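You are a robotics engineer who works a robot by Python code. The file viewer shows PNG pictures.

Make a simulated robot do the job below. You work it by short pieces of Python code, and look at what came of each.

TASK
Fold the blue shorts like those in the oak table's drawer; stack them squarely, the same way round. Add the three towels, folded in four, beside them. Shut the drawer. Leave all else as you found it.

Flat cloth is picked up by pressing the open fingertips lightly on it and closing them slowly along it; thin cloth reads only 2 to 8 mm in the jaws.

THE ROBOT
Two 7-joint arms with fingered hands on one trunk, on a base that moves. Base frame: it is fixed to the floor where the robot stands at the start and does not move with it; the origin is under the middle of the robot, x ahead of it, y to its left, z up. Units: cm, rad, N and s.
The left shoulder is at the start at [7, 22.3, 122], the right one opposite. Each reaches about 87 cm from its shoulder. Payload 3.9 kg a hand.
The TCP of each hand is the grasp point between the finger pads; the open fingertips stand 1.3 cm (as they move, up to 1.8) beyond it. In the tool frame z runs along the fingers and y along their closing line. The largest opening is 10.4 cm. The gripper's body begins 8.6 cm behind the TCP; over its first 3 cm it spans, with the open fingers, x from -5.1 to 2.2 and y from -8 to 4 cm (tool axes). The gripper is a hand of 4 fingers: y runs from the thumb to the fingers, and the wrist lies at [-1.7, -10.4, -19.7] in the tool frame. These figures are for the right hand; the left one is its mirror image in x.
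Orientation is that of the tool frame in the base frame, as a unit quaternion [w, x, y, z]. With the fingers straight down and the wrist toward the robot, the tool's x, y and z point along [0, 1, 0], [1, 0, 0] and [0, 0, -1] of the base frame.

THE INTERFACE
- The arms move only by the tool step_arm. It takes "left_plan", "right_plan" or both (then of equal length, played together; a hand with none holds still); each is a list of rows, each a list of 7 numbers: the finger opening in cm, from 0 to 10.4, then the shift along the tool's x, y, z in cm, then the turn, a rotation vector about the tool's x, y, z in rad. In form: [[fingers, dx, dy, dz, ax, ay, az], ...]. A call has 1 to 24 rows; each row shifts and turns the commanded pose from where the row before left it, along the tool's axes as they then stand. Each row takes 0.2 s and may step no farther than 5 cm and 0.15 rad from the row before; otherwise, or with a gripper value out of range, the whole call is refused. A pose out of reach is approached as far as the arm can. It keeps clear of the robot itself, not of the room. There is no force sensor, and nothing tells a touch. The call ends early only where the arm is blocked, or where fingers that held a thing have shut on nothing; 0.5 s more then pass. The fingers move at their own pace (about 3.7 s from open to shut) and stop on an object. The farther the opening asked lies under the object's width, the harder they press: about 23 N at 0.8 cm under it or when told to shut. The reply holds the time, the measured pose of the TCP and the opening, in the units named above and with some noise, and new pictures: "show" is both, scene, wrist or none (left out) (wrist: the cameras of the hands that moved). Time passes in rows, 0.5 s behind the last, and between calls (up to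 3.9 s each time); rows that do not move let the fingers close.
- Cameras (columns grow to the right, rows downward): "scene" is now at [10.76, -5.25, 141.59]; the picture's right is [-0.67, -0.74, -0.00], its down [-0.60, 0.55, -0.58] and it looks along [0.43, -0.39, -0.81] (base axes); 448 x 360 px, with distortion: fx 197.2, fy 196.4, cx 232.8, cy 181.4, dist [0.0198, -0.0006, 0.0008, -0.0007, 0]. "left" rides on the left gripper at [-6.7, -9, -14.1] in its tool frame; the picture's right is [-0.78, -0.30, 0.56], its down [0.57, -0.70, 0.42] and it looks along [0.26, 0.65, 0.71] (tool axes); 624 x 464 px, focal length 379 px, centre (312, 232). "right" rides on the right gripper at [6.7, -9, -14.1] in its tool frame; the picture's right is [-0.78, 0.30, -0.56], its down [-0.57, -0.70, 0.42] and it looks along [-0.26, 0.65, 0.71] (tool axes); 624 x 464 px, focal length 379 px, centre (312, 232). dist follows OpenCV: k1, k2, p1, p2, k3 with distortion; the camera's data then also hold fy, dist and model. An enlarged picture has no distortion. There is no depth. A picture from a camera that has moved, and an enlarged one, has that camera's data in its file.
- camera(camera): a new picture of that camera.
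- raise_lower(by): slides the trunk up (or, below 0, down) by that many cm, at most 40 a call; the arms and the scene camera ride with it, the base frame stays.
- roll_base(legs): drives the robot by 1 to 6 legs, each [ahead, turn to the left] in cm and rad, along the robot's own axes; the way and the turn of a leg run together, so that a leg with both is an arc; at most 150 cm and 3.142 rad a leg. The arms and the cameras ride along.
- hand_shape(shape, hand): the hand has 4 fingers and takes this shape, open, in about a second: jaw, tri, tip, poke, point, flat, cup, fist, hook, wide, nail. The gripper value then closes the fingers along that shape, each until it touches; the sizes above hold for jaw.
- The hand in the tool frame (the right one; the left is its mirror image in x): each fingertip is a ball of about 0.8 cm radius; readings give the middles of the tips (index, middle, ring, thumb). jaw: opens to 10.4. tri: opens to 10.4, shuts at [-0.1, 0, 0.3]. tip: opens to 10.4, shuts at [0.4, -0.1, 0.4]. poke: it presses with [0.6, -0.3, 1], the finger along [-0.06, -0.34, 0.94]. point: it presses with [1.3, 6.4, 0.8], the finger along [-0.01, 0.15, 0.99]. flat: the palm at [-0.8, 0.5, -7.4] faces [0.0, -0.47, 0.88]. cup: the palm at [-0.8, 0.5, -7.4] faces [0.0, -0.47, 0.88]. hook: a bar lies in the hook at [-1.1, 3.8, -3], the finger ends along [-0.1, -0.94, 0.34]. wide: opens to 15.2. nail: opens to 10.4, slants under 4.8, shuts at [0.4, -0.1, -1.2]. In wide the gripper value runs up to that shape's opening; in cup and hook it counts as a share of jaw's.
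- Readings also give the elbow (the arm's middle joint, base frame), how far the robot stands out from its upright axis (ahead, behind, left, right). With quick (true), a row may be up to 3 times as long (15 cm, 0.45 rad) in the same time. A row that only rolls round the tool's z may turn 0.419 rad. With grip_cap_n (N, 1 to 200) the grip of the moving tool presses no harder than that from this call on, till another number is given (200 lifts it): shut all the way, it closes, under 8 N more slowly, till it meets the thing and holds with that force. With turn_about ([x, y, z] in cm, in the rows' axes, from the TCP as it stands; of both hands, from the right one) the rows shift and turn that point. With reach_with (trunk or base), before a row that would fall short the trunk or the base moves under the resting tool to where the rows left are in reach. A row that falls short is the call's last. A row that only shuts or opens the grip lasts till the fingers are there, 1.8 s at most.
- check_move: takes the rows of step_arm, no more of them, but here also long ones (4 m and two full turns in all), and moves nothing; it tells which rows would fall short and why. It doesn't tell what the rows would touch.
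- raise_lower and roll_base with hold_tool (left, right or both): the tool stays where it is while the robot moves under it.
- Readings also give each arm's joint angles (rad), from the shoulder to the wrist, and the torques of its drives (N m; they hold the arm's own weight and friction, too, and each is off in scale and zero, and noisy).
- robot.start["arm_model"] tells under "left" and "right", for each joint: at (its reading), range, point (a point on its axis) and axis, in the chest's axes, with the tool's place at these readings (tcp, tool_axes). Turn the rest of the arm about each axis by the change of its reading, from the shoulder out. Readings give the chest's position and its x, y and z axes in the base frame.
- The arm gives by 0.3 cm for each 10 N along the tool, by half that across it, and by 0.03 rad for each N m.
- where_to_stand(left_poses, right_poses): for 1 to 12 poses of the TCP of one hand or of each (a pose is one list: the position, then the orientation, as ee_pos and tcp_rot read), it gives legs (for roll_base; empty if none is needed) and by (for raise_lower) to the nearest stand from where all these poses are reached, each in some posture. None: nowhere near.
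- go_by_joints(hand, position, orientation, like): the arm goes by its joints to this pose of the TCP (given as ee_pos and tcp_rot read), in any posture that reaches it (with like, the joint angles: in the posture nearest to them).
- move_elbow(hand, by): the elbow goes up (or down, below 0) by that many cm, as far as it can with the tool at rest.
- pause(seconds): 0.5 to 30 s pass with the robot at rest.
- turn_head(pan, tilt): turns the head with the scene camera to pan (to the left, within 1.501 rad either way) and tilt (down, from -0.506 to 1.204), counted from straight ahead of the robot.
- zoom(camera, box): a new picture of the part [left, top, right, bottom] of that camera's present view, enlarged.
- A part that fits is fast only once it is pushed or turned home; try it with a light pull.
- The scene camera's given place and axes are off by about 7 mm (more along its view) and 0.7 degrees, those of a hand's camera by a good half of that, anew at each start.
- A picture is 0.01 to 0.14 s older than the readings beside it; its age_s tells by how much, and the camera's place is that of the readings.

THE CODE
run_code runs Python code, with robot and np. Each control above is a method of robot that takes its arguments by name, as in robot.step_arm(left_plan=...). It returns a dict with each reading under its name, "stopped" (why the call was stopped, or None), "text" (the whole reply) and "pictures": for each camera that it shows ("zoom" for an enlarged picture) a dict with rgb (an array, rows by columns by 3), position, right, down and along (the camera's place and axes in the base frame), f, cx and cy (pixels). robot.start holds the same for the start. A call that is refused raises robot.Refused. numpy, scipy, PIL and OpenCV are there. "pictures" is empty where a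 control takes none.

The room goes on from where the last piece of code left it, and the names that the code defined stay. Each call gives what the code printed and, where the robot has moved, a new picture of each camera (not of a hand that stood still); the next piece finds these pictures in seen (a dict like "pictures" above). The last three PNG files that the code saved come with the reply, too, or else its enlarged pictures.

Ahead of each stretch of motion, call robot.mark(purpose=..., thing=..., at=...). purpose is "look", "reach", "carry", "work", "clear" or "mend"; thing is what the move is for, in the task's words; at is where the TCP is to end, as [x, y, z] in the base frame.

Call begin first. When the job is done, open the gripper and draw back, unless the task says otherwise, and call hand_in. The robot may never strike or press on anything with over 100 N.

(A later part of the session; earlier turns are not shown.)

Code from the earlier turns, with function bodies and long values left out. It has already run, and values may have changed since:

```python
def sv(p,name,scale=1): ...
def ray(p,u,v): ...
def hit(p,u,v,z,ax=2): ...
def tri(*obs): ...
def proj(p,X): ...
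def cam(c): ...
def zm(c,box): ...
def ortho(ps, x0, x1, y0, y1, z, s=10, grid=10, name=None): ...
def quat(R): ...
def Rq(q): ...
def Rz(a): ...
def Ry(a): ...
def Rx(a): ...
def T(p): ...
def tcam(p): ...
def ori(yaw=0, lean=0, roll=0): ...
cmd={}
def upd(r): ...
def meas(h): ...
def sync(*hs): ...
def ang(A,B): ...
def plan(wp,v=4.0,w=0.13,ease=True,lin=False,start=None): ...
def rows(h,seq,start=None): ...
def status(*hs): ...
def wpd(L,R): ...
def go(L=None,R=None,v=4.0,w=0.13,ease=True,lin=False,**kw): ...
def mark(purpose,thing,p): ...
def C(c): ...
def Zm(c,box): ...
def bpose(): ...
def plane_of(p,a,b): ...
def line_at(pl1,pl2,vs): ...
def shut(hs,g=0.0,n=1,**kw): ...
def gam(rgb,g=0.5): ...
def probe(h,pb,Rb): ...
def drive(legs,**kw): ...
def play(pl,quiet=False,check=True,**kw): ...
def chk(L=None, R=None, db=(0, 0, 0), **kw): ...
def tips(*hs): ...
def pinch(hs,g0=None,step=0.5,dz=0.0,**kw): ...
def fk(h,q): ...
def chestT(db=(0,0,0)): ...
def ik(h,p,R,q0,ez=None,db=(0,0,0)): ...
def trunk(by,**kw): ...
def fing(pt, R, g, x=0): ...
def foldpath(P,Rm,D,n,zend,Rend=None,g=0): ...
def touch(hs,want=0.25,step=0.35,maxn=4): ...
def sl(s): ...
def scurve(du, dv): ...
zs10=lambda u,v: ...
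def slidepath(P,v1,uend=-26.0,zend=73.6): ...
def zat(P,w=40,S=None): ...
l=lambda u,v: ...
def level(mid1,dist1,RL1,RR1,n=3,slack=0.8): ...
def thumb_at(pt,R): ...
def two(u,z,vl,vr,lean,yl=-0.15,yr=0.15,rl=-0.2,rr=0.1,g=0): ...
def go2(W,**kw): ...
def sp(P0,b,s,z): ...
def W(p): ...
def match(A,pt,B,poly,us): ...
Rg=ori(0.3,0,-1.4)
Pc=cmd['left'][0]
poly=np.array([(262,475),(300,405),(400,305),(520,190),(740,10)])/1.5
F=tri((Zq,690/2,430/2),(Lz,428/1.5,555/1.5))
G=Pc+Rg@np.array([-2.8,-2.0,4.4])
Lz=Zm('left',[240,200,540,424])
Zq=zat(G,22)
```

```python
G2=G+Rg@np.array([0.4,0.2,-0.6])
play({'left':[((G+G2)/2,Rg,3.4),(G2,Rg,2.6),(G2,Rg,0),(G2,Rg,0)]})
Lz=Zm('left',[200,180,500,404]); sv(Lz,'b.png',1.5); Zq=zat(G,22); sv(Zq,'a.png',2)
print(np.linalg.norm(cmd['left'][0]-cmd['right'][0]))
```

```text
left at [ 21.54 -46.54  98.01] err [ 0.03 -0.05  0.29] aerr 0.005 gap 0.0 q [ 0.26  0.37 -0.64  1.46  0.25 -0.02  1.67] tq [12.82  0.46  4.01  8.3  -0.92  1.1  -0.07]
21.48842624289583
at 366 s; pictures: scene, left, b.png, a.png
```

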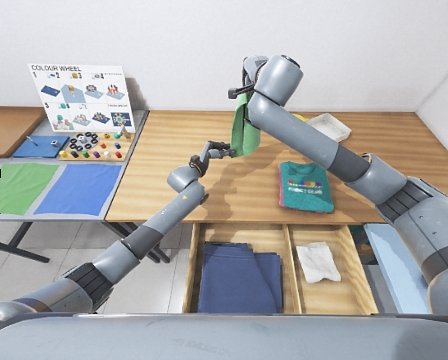

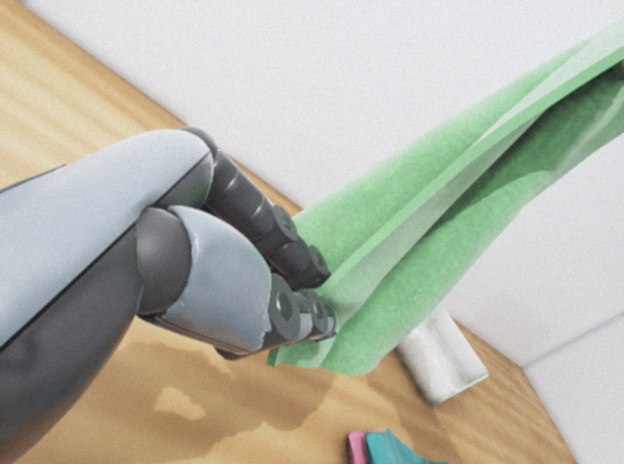

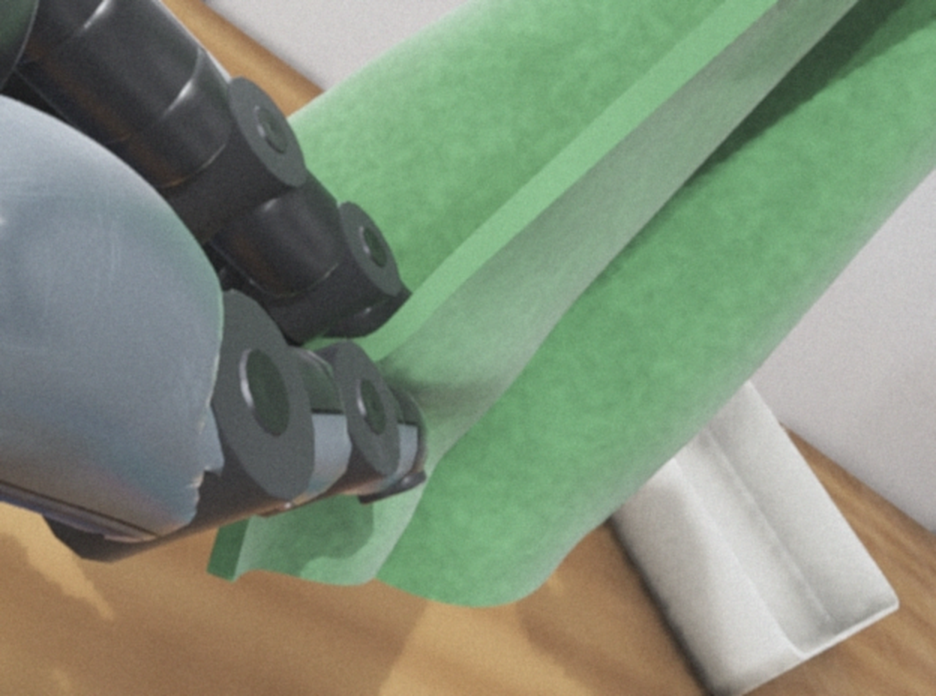

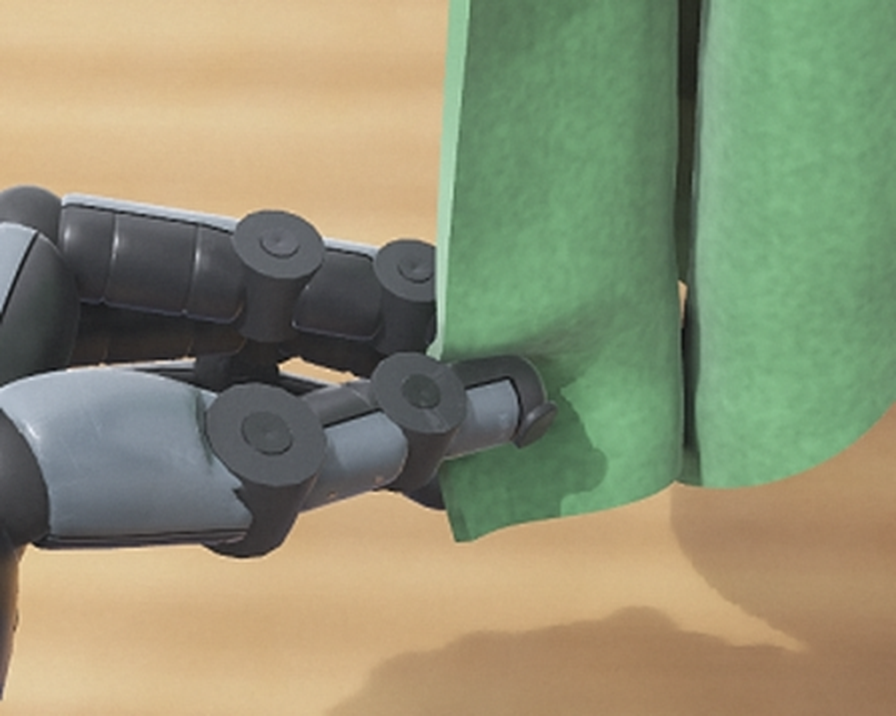

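```python
RL1=ori(-0.1,0.45,-0.25); RR1=ori(0.1,0.45,0.25)
L_,R_=level([14,-41,110],21.0,RL1,RR1,n=4,slack=0.6)
chk(L=L_,R=R_)
mark('work','green towel',[14,-41,110])
go(L=L_,R=R_,v=3.0,w=0.12)
Zq=zat(np.array([14,-41,97]),45); sv(Zq,'a.png',2)
```

```text
11 rows; ['every row is in reach']
left at [ 13.94 -30.54 110.14] err [-0.06 -0.04  0.14] aerr 0.006 gap 0.0 q [ 0.36  1.36 -0.76  2.25  0.12 -0.63  1.5 ] tq [11.14  6.99  8.22  3.1  -0.94  0.46 -0.01]
right at [ 13.97 -51.48 110.14] err [-0.03  0.02  0.14] aerr 0.005 gap 0.49 q [ 0.41  0.69 -0.77  2.18 -0.02 -1.07  1.17] tq [12.71  1.92  7.16  5.9  -1.23  0.77  0.03]
at 370 s; pictures: scene, right, left, a.png
```

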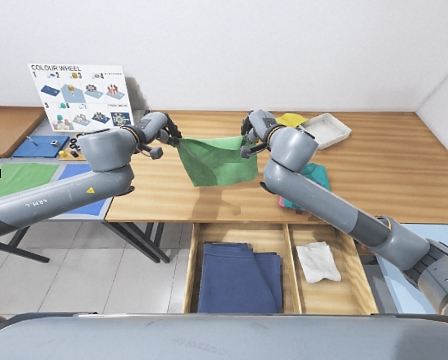

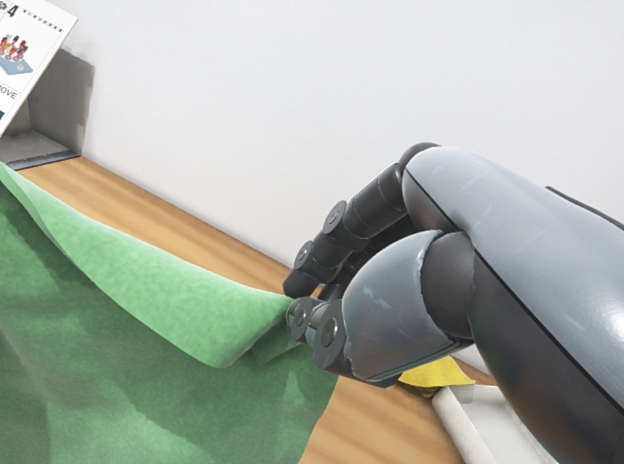

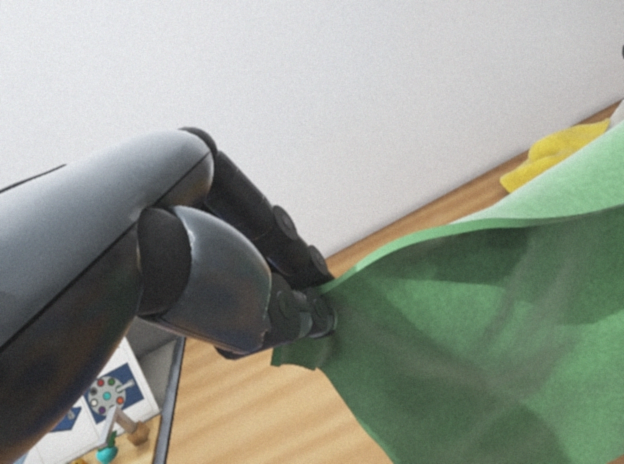

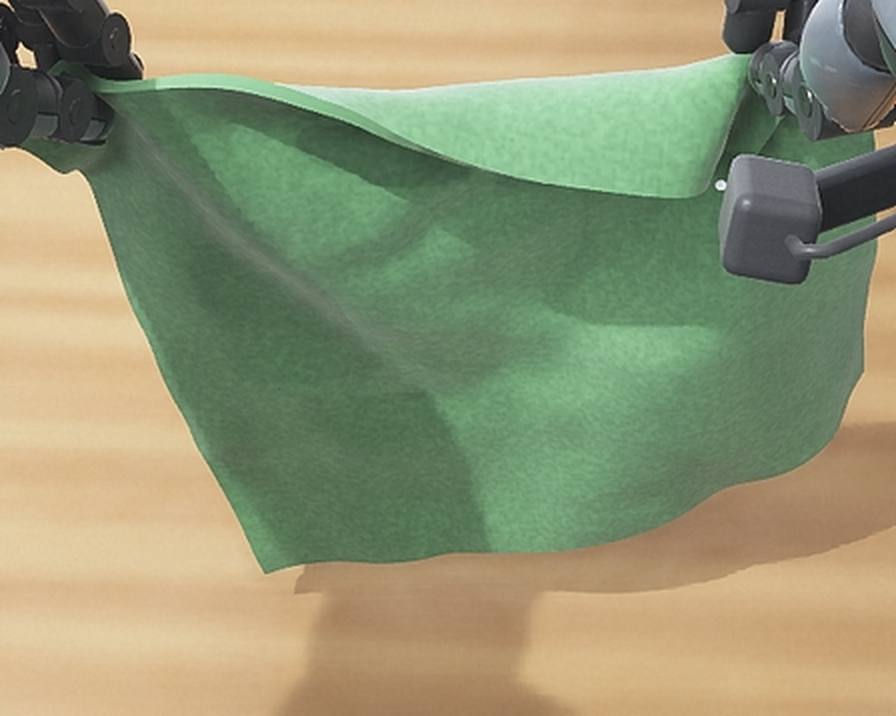

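```python
Rc=C('right'); Lc=C('left')
for (x,y) in [(266,573),(450,554),(600,543),(720,490),(820,450),(863,370),(875,170),(80,172)]:
    print((x,y),[hit(Zq,x/2,y/2,u,0).round(1) for u in (12,14.5,17)])
print('shadow',[hit(Zq,x/2,y/2,80.05).round(1) for x,y in [(295,592),(620,592),(800,563)]])
Z2=zat(np.array([14,-54,100]),30); sv(Z2,'a.png',2)
Rz_=Zm('right',[180,250,380,420]); sv(Rz_,'b.png',1.5)
```

```text
(266, 573) [array([ 12. , -32.9,  86.7]), array([ 14.5, -32. ,  82.9]), array([ 17. , -31.1,  79.1])]
(450, 554) [array([ 12. , -40.2,  88. ]), array([ 14.5, -39.7,  84.4]), array([ 17. , -39.3,  80.7])]
(600, 543) [array([ 12. , -46. ,  88.8]), array([ 14.5, -45.9,  85.2]), array([ 17. , -45.8,  81.6])]
(720, 490) [array([ 12. , -50.5,  92.3]), array([ 14.5, -50.6,  88.9]), array([ 17. , -50.8,  85.5])]
(820, 450) [array([ 12. , -54. ,  94.8]), array([ 14.5, -54.3,  91.5]), array([ 17. , -54.7,  88.2])]
(863, 370) [array([ 12. , -55.1,  99.2]), array([ 14.5, -55.5,  96.2]), array([ 17. , -55.9,  93.2])]
(875, 170) [array([ 12. , -54.6, 108.6]), array([ 14.5, -55. , 106.2]), array([ 17. , -55.4, 103.7])]
(80, 172) [array([ 12. , -30.7, 108.4]), array([ 14.5, -29.7, 105.9]), array([ 17. , -28.6, 103.4])]
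shadow [array([ 15.4, -32.7,  80. ]), array([ 15.5, -46.6,  80. ]), array([ 17.1, -54.4,  80. ])]
at 372 s; pictures: a.png, b.png
```

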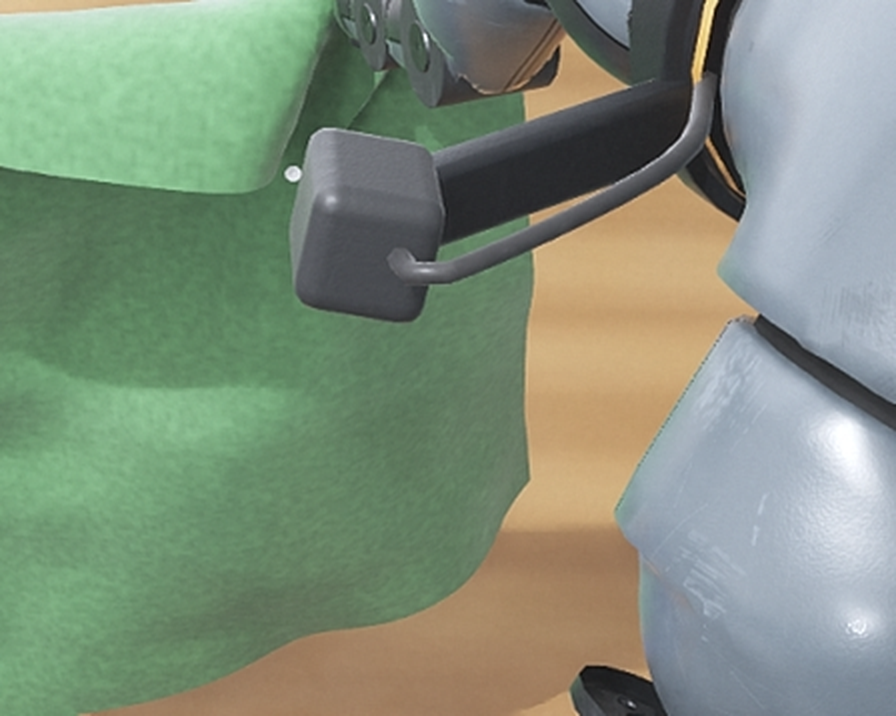

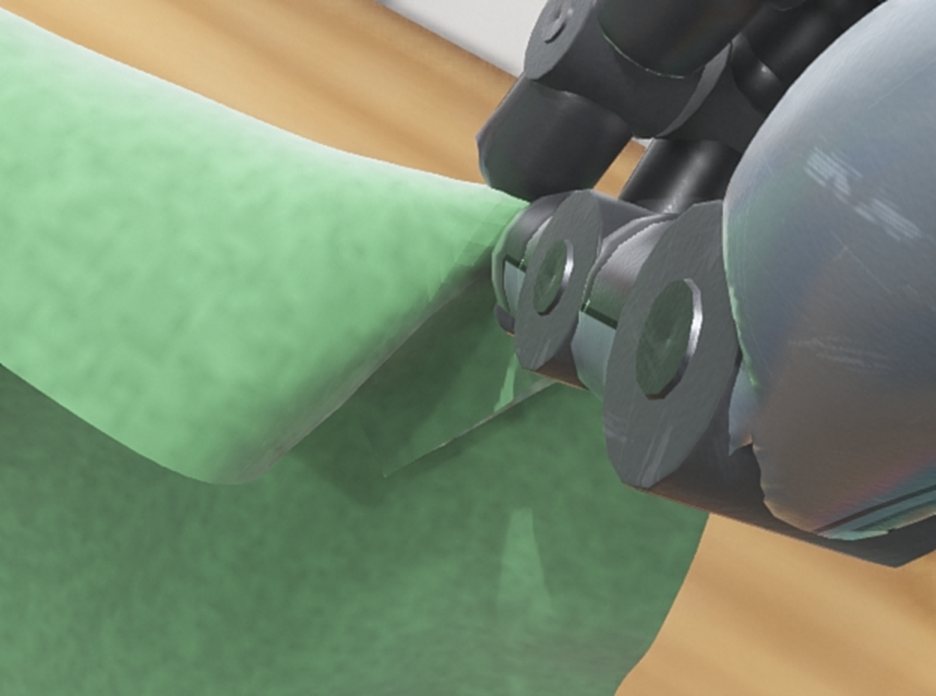

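```python
RL1=ori(-0.1,0.2,-0.2); RR1=ori(0.0,0.2,0.2)
L_=[((6,-29.6,108.6),RL1,0)]; R_=[((6,-50.6,104.7),RR1,0)]
chk(L=L_,R=R_)
go(L=L_,R=R_,v=2.2,w=0.08)
Zq=zat(np.array([6,-41,92]),45); sv(Zq,'a.png',2)
```

```text
3 rows; ['every row is in reach']
left at [  5.89 -29.64 108.78] err [-0.11 -0.04  0.18] aerr 0.003 gap 0.0 q [ 0.36  1.62 -0.76  2.5   0.43 -0.75  1.47] tq [ 9.15  7.78  7.39  2.52 -1.12  0.27  0.01]
right at [  5.94 -50.54 104.83] err [-0.06  0.06  0.13] aerr 0.007 gap 0.3 q [ 0.35  0.62 -0.9   2.29 -0.04 -1.42  1.25] tq [10.59  0.11  6.09  5.97 -1.28  0.57  0.01]
at 375 s; pictures: scene, right, left, a.png
```

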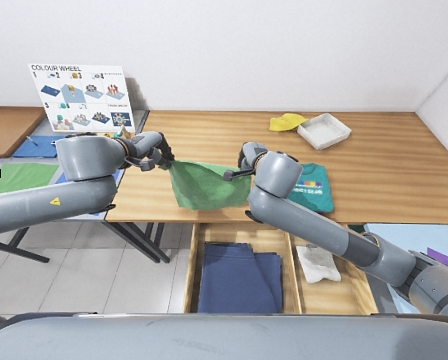

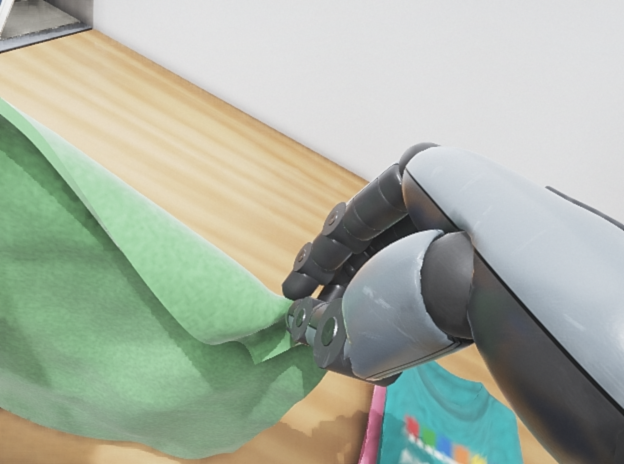

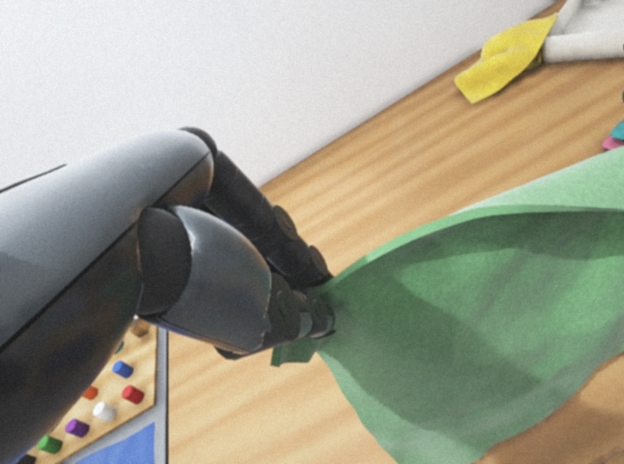

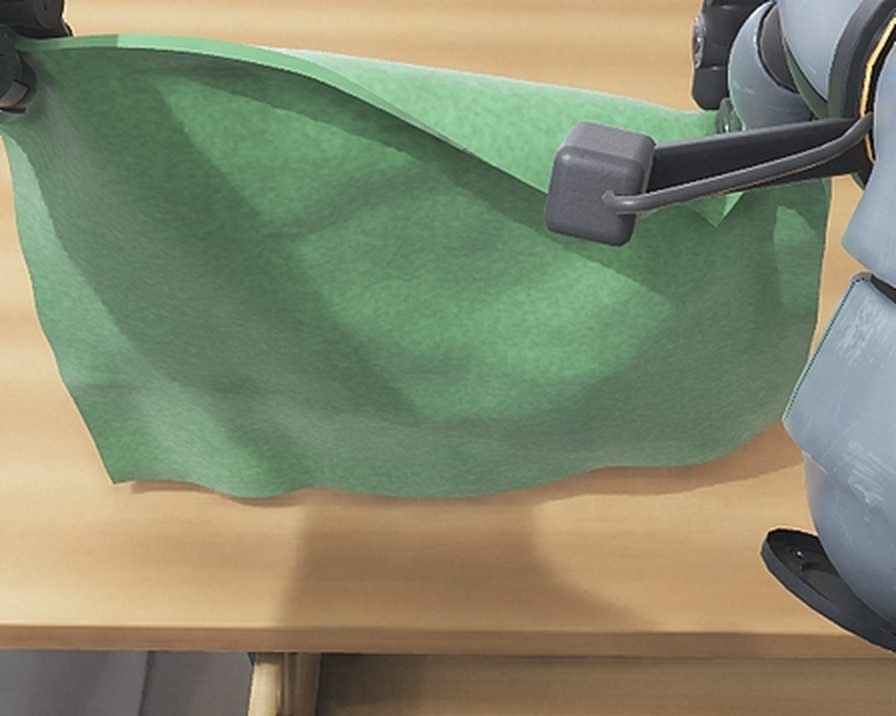

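```python
def pair(u,z,lean,du=0,dz=-3.9,vl=-29.6,vr=-50.7): return ((u,vl,z),ori(-0.1,lean,-0.18),0),((u+du,vr,z+dz),ori(0.0,lean,0.18),0)
go2([pair(9.5,106.6,0.15),pair(17,102.3,0.1),pair(26,94.5,0.1)],v=2.6)
Zq=zat(np.array([16,-41,84]),45); sv(Zq,'a.png',2)
```

```text
left at [ 25.93 -29.68  94.67] err [-0.07 -0.08  0.17] aerr 0.006 gap 0.0 q [ 0.78  0.9  -1.07  1.52  0.69 -0.65  0.97] tq [17.09  6.89  9.08  3.44 -1.14  0.7   0.06]
right at [ 25.99 -50.67  90.79] err [-0.01  0.03  0.19] aerr 0.005 gap 0.3 q [ 0.69  0.36 -0.89  1.27  0.21 -0.88  1.09] tq [17.05  1.17  6.21  6.09 -1.3   0.72  0.06]
at 380 s; pictures: scene, right, left, a.png
```

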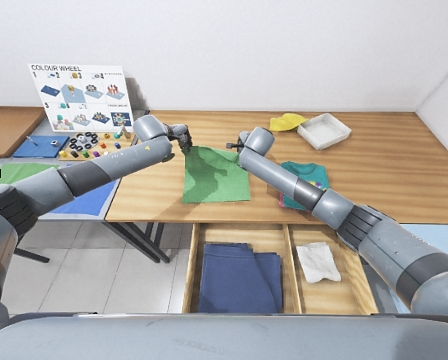

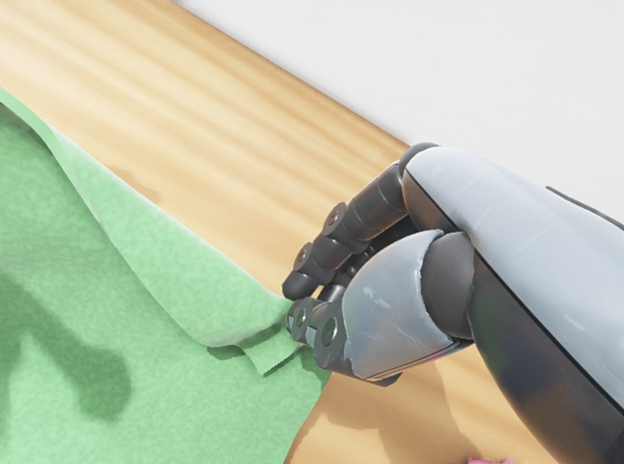

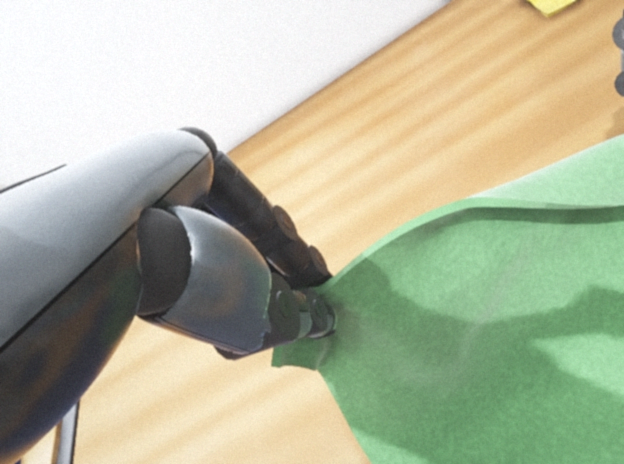

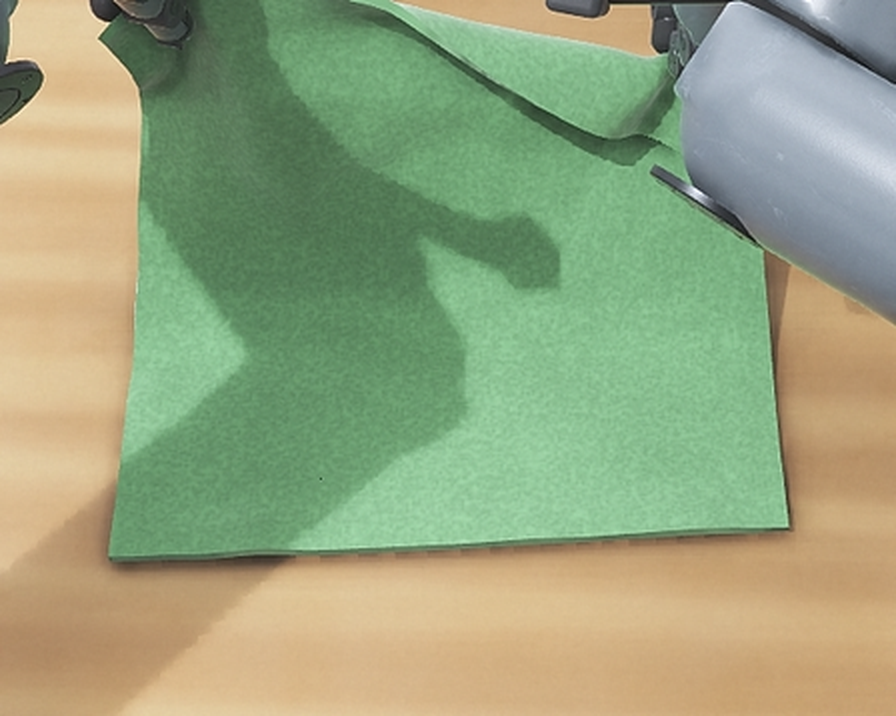

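```python
Rc=C('right'); Lc=C('left')
for n,(x,y) in dict(NL=(110,556),NR=(790,526),mid=(450,543),L1=(121,460),L2=(133,340),R1=(778,410),R2=(768,300)).items(): print(n,hit(Zq,x/2,y/2,80.45).round(1))
ortho([Zq],2,34,-62,-20,80.45,s=20,grid=5,name='a.png')
Rz_=Zm('right',[180,250,380,420]); sv(Rz_,'b.png',1.5)
```

```text
NL [  8.7 -27.1  80.4]
NR [ 10.3 -54.9  80.4]
mid [  9.4 -41.   80.4]
L1 [ 13.3 -26.9  80.4]
L2 [ 19.5 -26.4  80.4]
R1 [ 16.  -54.7  80.4]
R2 [ 21.9 -54.5  80.4]
at 380 s; pictures: a.png, b.png
```

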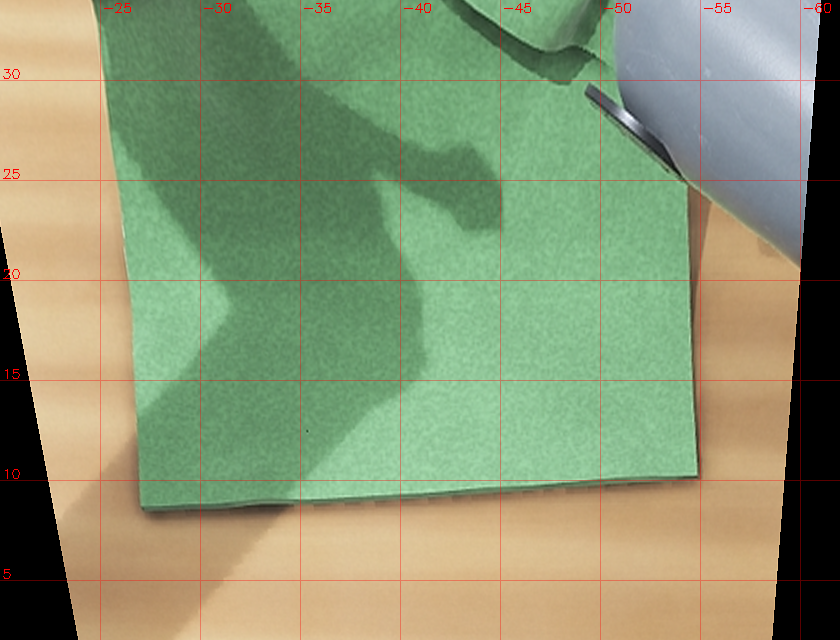

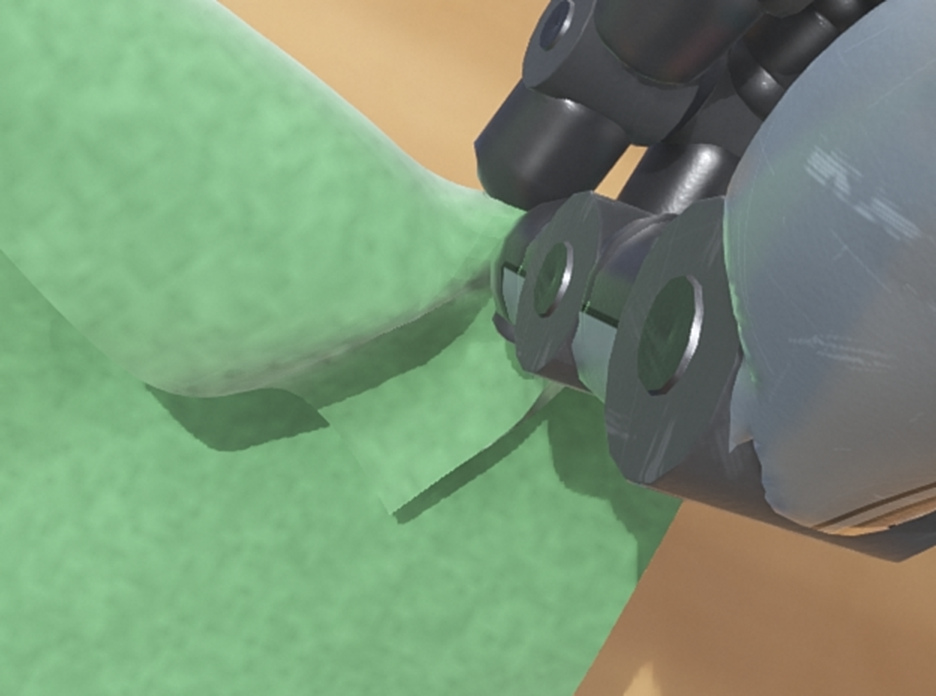

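```python
RLe=ori(-0.05,0.45,-0.12); RRe=ori(0.0,0.45,0.12)
L_=[((22.2,-29.85,92.6),ori(-0.1,0.25,-0.15),0),((13.7,-30.3,83.7),RLe,0)]
R_=[((23.7,-50.8,88.8),ori(0.0,0.25,0.15),0),((18.0,-51.1,83.4),RRe,0)]
mark('work','green towel',L_[-1][0])
go(L=L_,R=R_,v=1.7,w=0.08)
Zq=zat(np.array([16,-41,82]),42); sv(Zq,'a.png',2)
```

```text
left at [ 13.68 -30.39  83.86] err [-0.02 -0.09  0.16] aerr 0.006 gap 0.0 q [ 0.    0.58 -0.65  1.55 -0.71 -0.38  1.49] tq [ 8.79  3.04  4.58  7.49 -0.69  0.31  0.06]
right at [ 18.01 -51.06  83.45] err [0.01 0.04 0.05] aerr 0.003 gap 0.27 q [ 0.3   0.34 -0.92  1.29 -0.77 -0.66  1.66] tq [12.45 -0.71  4.48  7.05 -0.85  0.27  0.04]
at 382 s; pictures: scene, right, left, a.png
```

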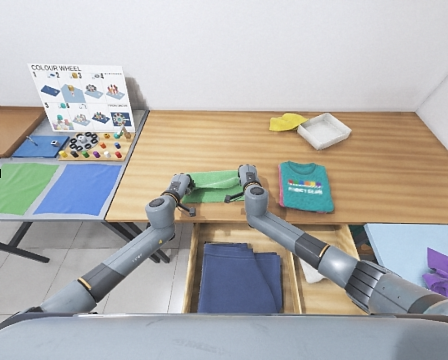

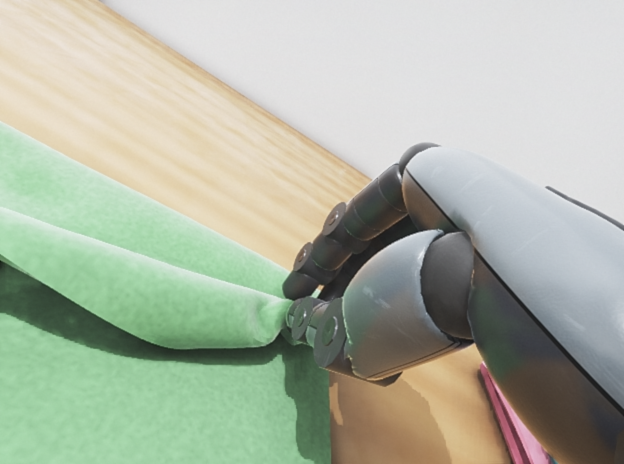

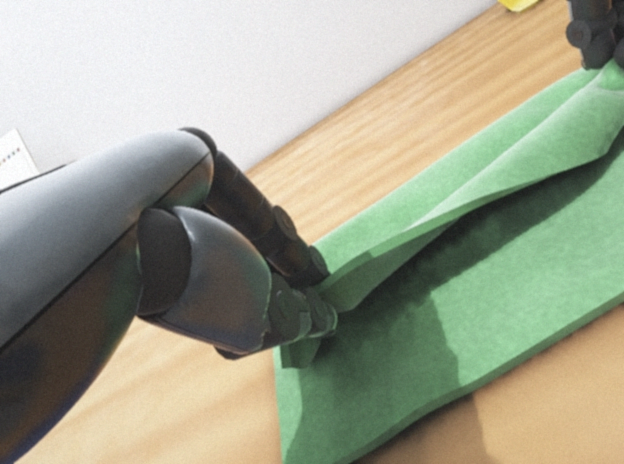

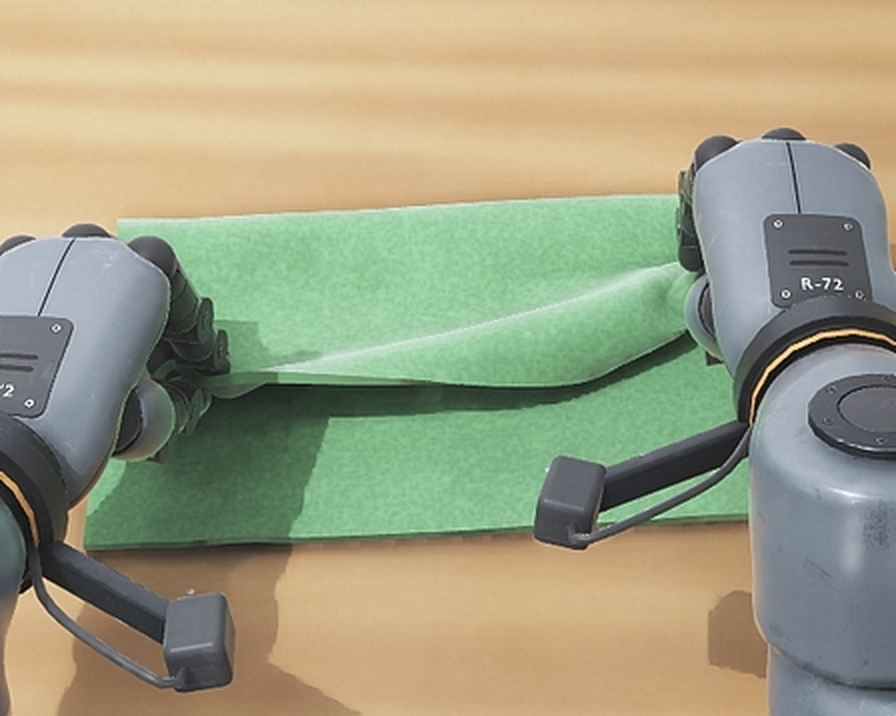

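```python
Rz_=Zm('right',[100,230,380,430]); sv(Rz_,'b.png',1.5)
Lz=Zm('left',[424,30,624,230]); sv(Lz,'c.png',1.5)
print('crease',[hit(Zq,x/2,y/2,81.3).round(1) for x,y in [(118,220),(400,207),(670,196)]],'near',[hit(Zq,x/2,y/2,80.45).round(1) for x,y in [(86,545),(400,533),(740,519)]])
```

```text
crease [array([ 23.6, -26.4,  81.3]), array([ 24.4, -38.1,  81.3]), array([ 25. , -49.4,  81.3])] near [array([  8.6, -27.2,  80.4]), array([  9.2, -39. ,  80.4]), array([  9.9, -52. ,  80.4])]
at 382 s; pictures: b.png, c.png
```

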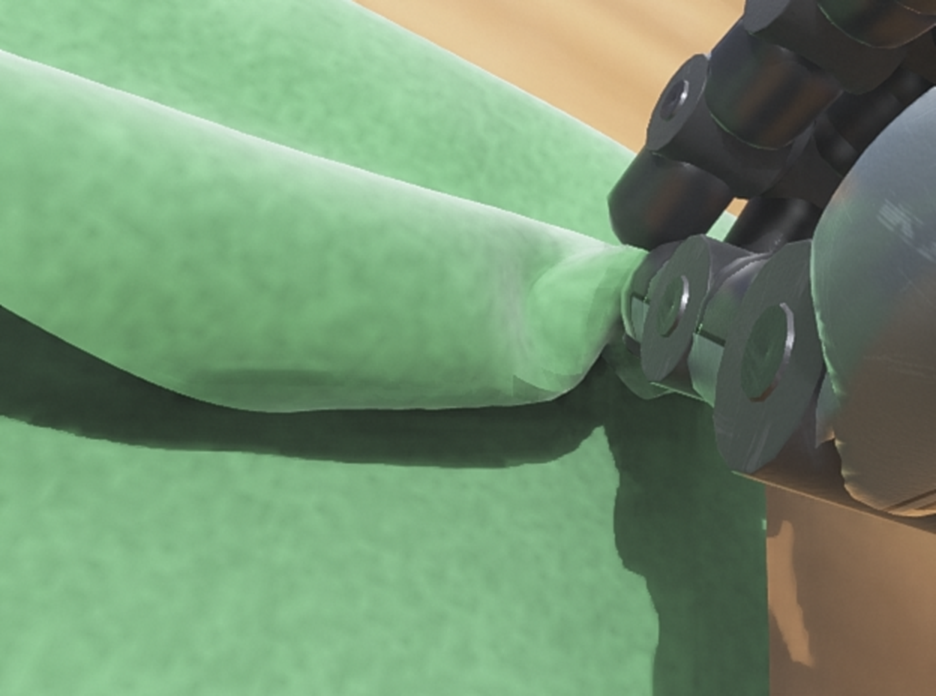

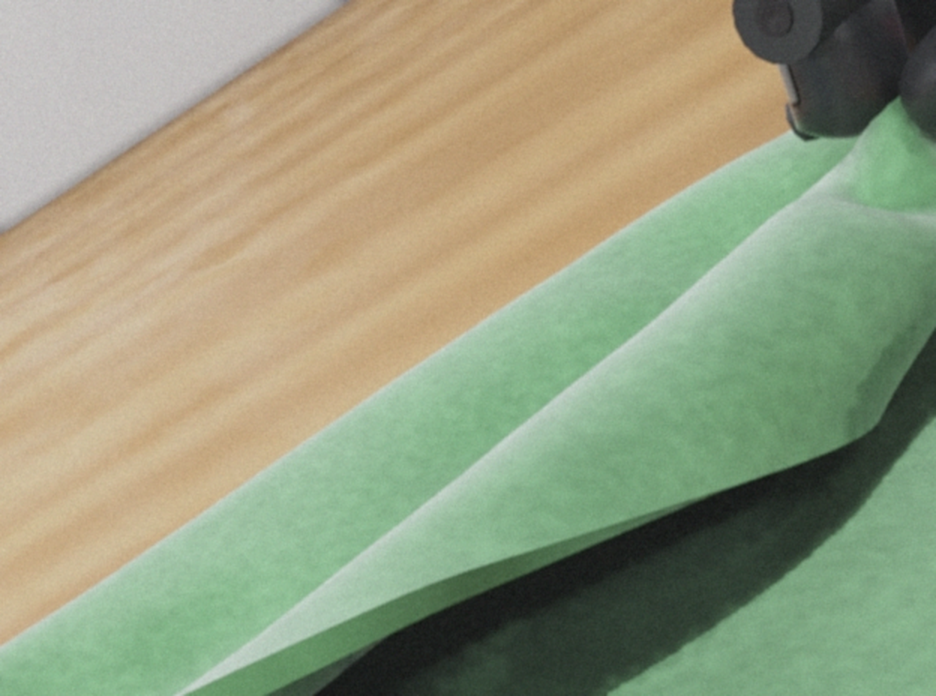

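```python
pL=cmd['left'][0].copy(); pR=cmd['right'][0].copy()
mark('mend','green towel corner',[16,-55,98])
play({'right':[(pR+[0,0,0.15*i],RRe,3.0) for i in range(1,5)]},quiet=True)
L_=[(pL+[2,0,2.5],RLe,0),((21,-32,95),ori(-0.1,0.4,-0.1),0),((25,-36,109),ori(-0.15,0.5,-0.05),0),((26,-39,118),ori(-0.15,0.5,0),0)]
R_=[(pR+[-0.5,-0.5,5],RRe,4),((15,-56,94),ori(-0.1,0.3,0.4),4),((15,-58,97),ori(-0.3,0.1,0.95),4),((16,-55,98),ori(-0.45,0,1.3),4)]
chk(L=L_,R=R_)
go(L=L_,R=R_,v=3.6,w=0.13)
Rc=C('right'); sv(Rc,'b.png',1.5); Zq=zat(np.array([25,-42,98]),42); sv(Zq,'a.png',2)
```

```text
13 rows; ['every row is in reach']
left at [ 25.92 -39.02 118.22] err [-0.08 -0.02  0.22] aerr 0.007 gap 0.0 q [ 0.87  0.84 -0.85  1.89  0.25 -1.07  1.1 ] tq [16.56  5.04  9.03  3.54 -1.54  0.65  0.05]
right at [ 15.96 -55.01  98.04] err [-0.04 -0.01  0.04] aerr 0.004 gap 4.0 q [-0.05  0.34 -0.48  1.78  0.04 -0.22  1.65] tq [ 9.64  0.69  3.37  8.3  -0.92  1.12 -0.01]
at 388 s; pictures: scene, right, left, b.png, a.png
```

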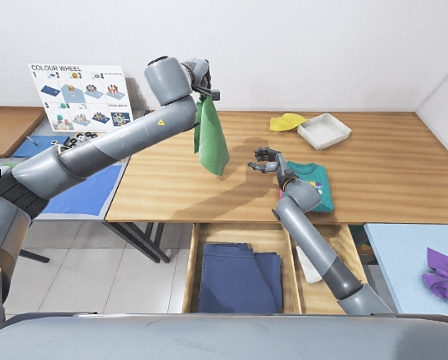

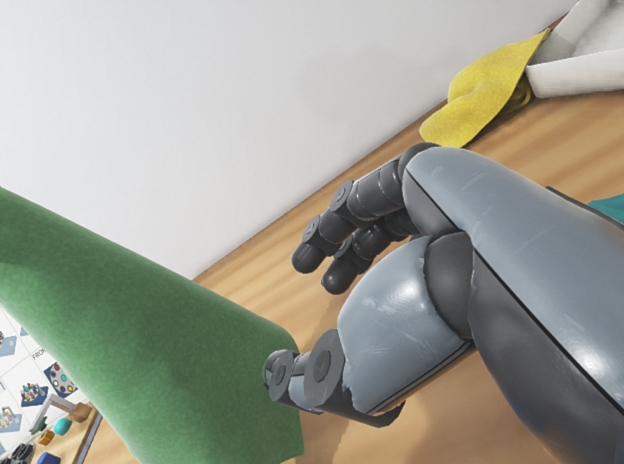

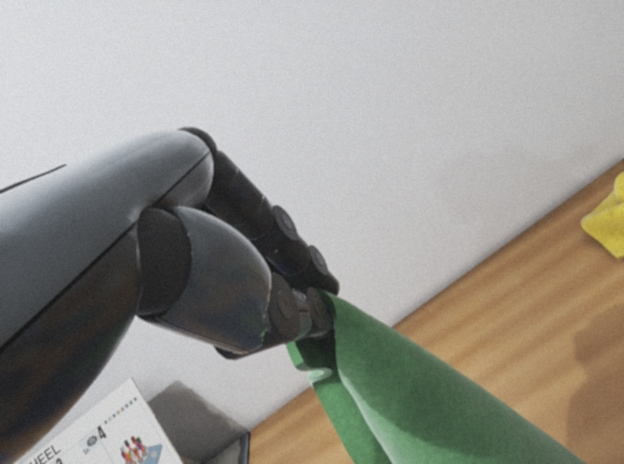

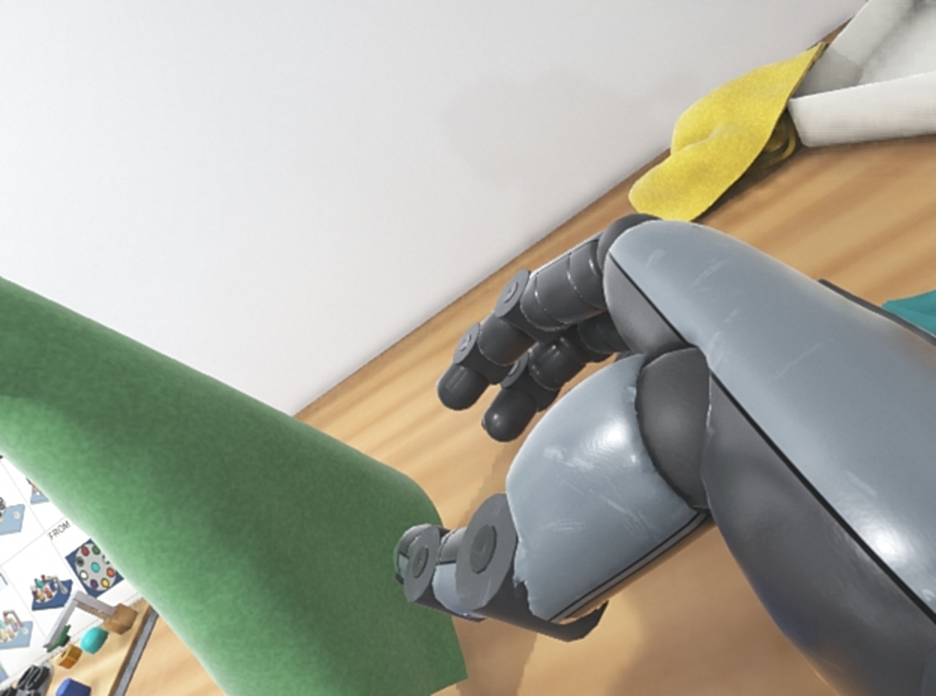

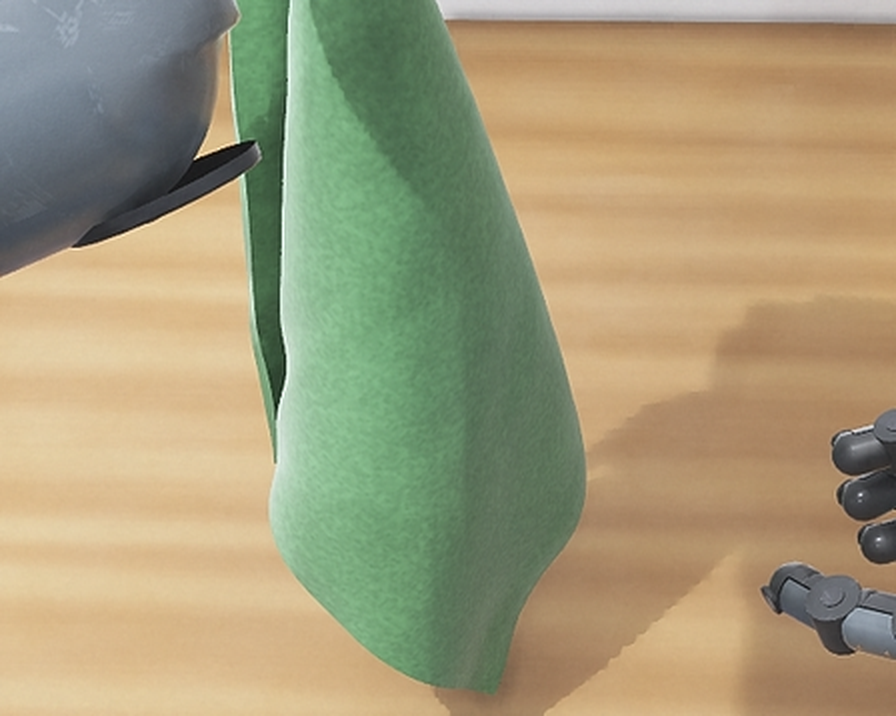

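```python
print(tri((Zq,497/2,693/2),(Rc,466/1.5,678/1.5)))
Lz=Zm('left',[250,260,520,464]); sv(Lz,'b.png',1.5)
Z2=zat(np.array([25,-40,110]),30); sv(Z2,'a.png',2)
Z3=zat(np.array([25,-40,88]),40); sv(Z3,'c.png',2)
```

```text
(array([ 20.47, -43.4 ,  83.16]), [0.89, 0.89])
at 393 s; pictures: b.png, a.png, c.png
```

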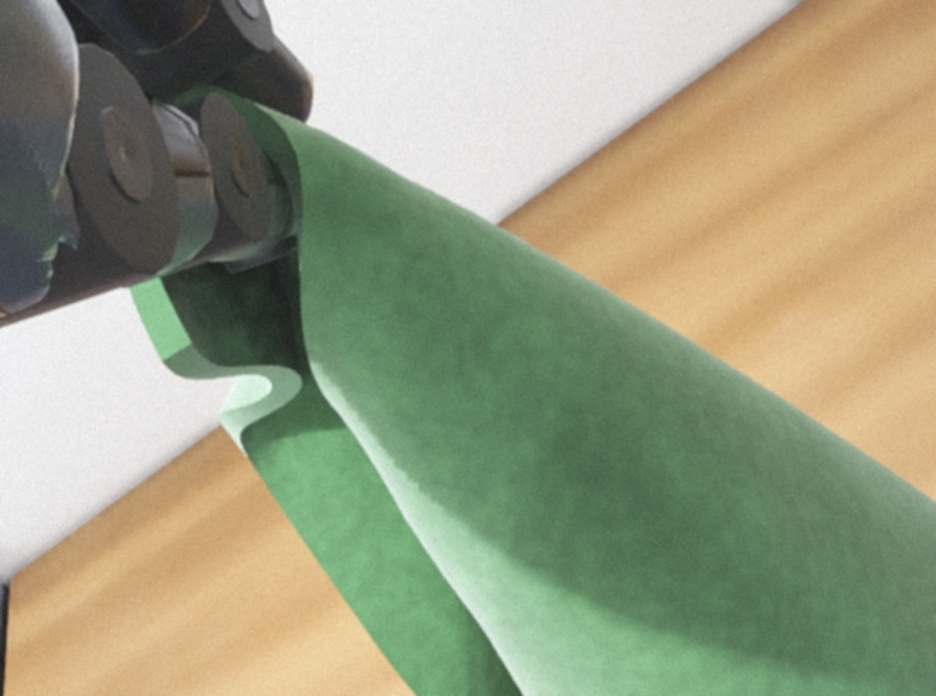

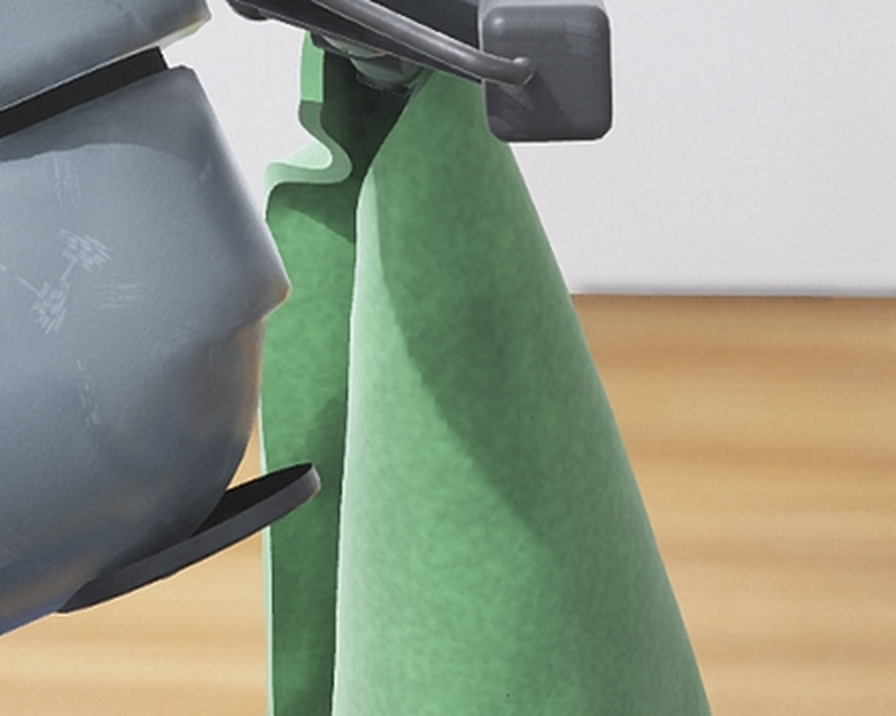

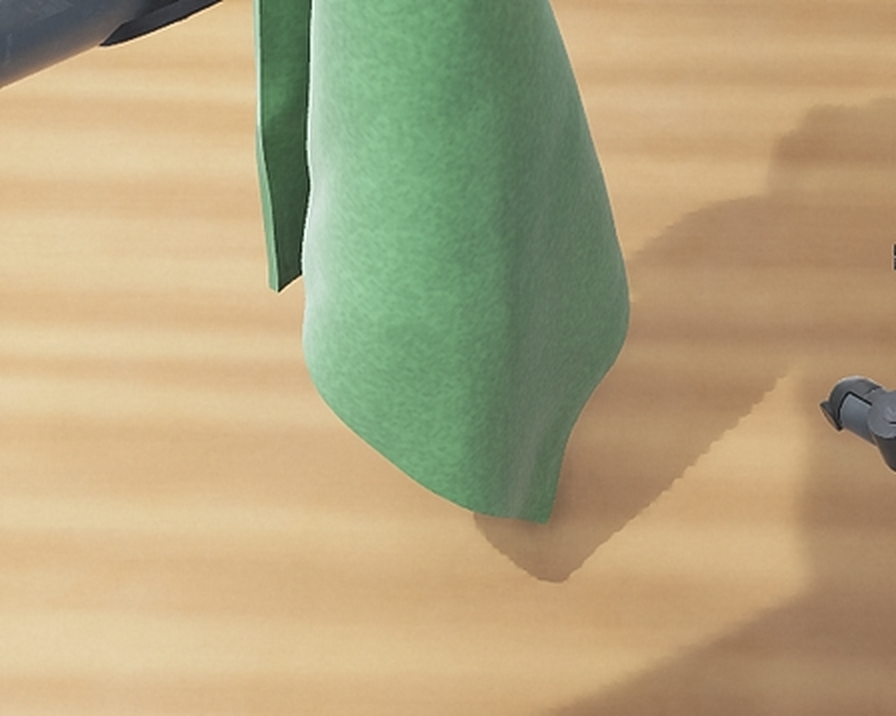

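```python
print([hit(Z3,277/2,292/2,z).round(1) for z in (92,94,96)])
for yw in (0.9,1.15,1.4):
    chk(L=[((26,-40,118.5),ori(yw,0.3,0),0)])
q0=np.array([0.87,0.84,-0.85,1.89,0.25,-1.07,1.1])
for yw in (0.4,0.9,1.15,1.4):
    q0,e,el=ik('left',(26,-40,118.5),ori(yw,0.3,0),q0); print(yw,q0.round(2),round(e,2),el.round())
```

```text
[array([ 24.8, -33.8,  92. ]), array([ 22.9, -34.3,  94. ]), array([ 21. , -34.8,  96. ])]
10 rows; ['every row is in reach']
12 rows; ['every row is in reach']
14 rows; ['every row is in reach']
0.4 [ 1.09  0.54 -0.9   1.63  0.25 -1.69  1.36] 0.0 [ -8. -18. 122.]
0.9 [ 1.23  0.31 -0.94  1.27  0.2  -2.    1.65] 0.0 [ -6. -26. 124.]
1.15 [ 1.57  0.36 -1.38  1.12  0.83 -2.01  2.06] 0.0 [ -5. -27. 133.]
1.4 [ 1.7   0.17 -1.58  0.75  1.11 -2.01  2.15] 0.0 [ -6. -34. 135.]
at 393 s; pictures: scene
```

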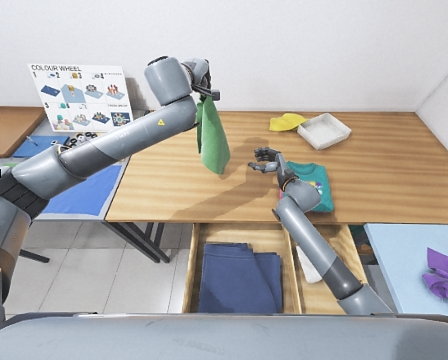

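```python
L_=[((27,-43,119),ori(0.75,0.5,0),0)]; R_=[((10,-51,98),ori(-0.95,0,1.3),3.5)]
chk(L=L_,R=R_)
mark('reach','green towel corner',[21,-44,97])
go(L=L_,R=R_,v=2.5,w=0.11)
Rc=C('right'); sv(Rc,'b.png',1.5); Zq=zat(np.array([23,-45,95]),34); sv(Zq,'a.png',2)
```

```text
8 rows; ['every row is in reach']
left at [ 26.93 -43.04 119.21] err [-0.07 -0.04  0.21] aerr 0.004 gap 0.0 q [ 1.2   0.26 -0.99  1.27 -0.03 -1.9   1.57] tq [19.54  2.82  6.61  3.98 -1.58 -0.04  0.07]
right at [ 10.   -50.99  98.11] err [-0.    0.01  0.11] aerr 0.004 gap 3.24 q [-0.18  0.21 -0.71  1.73 -1.32 -0.73  2.89] tq [ 5.7  -2.95  0.87  8.34 -0.94  0.28 -0.05]
at 398 s; pictures: scene, right, left, b.png, a.png
```

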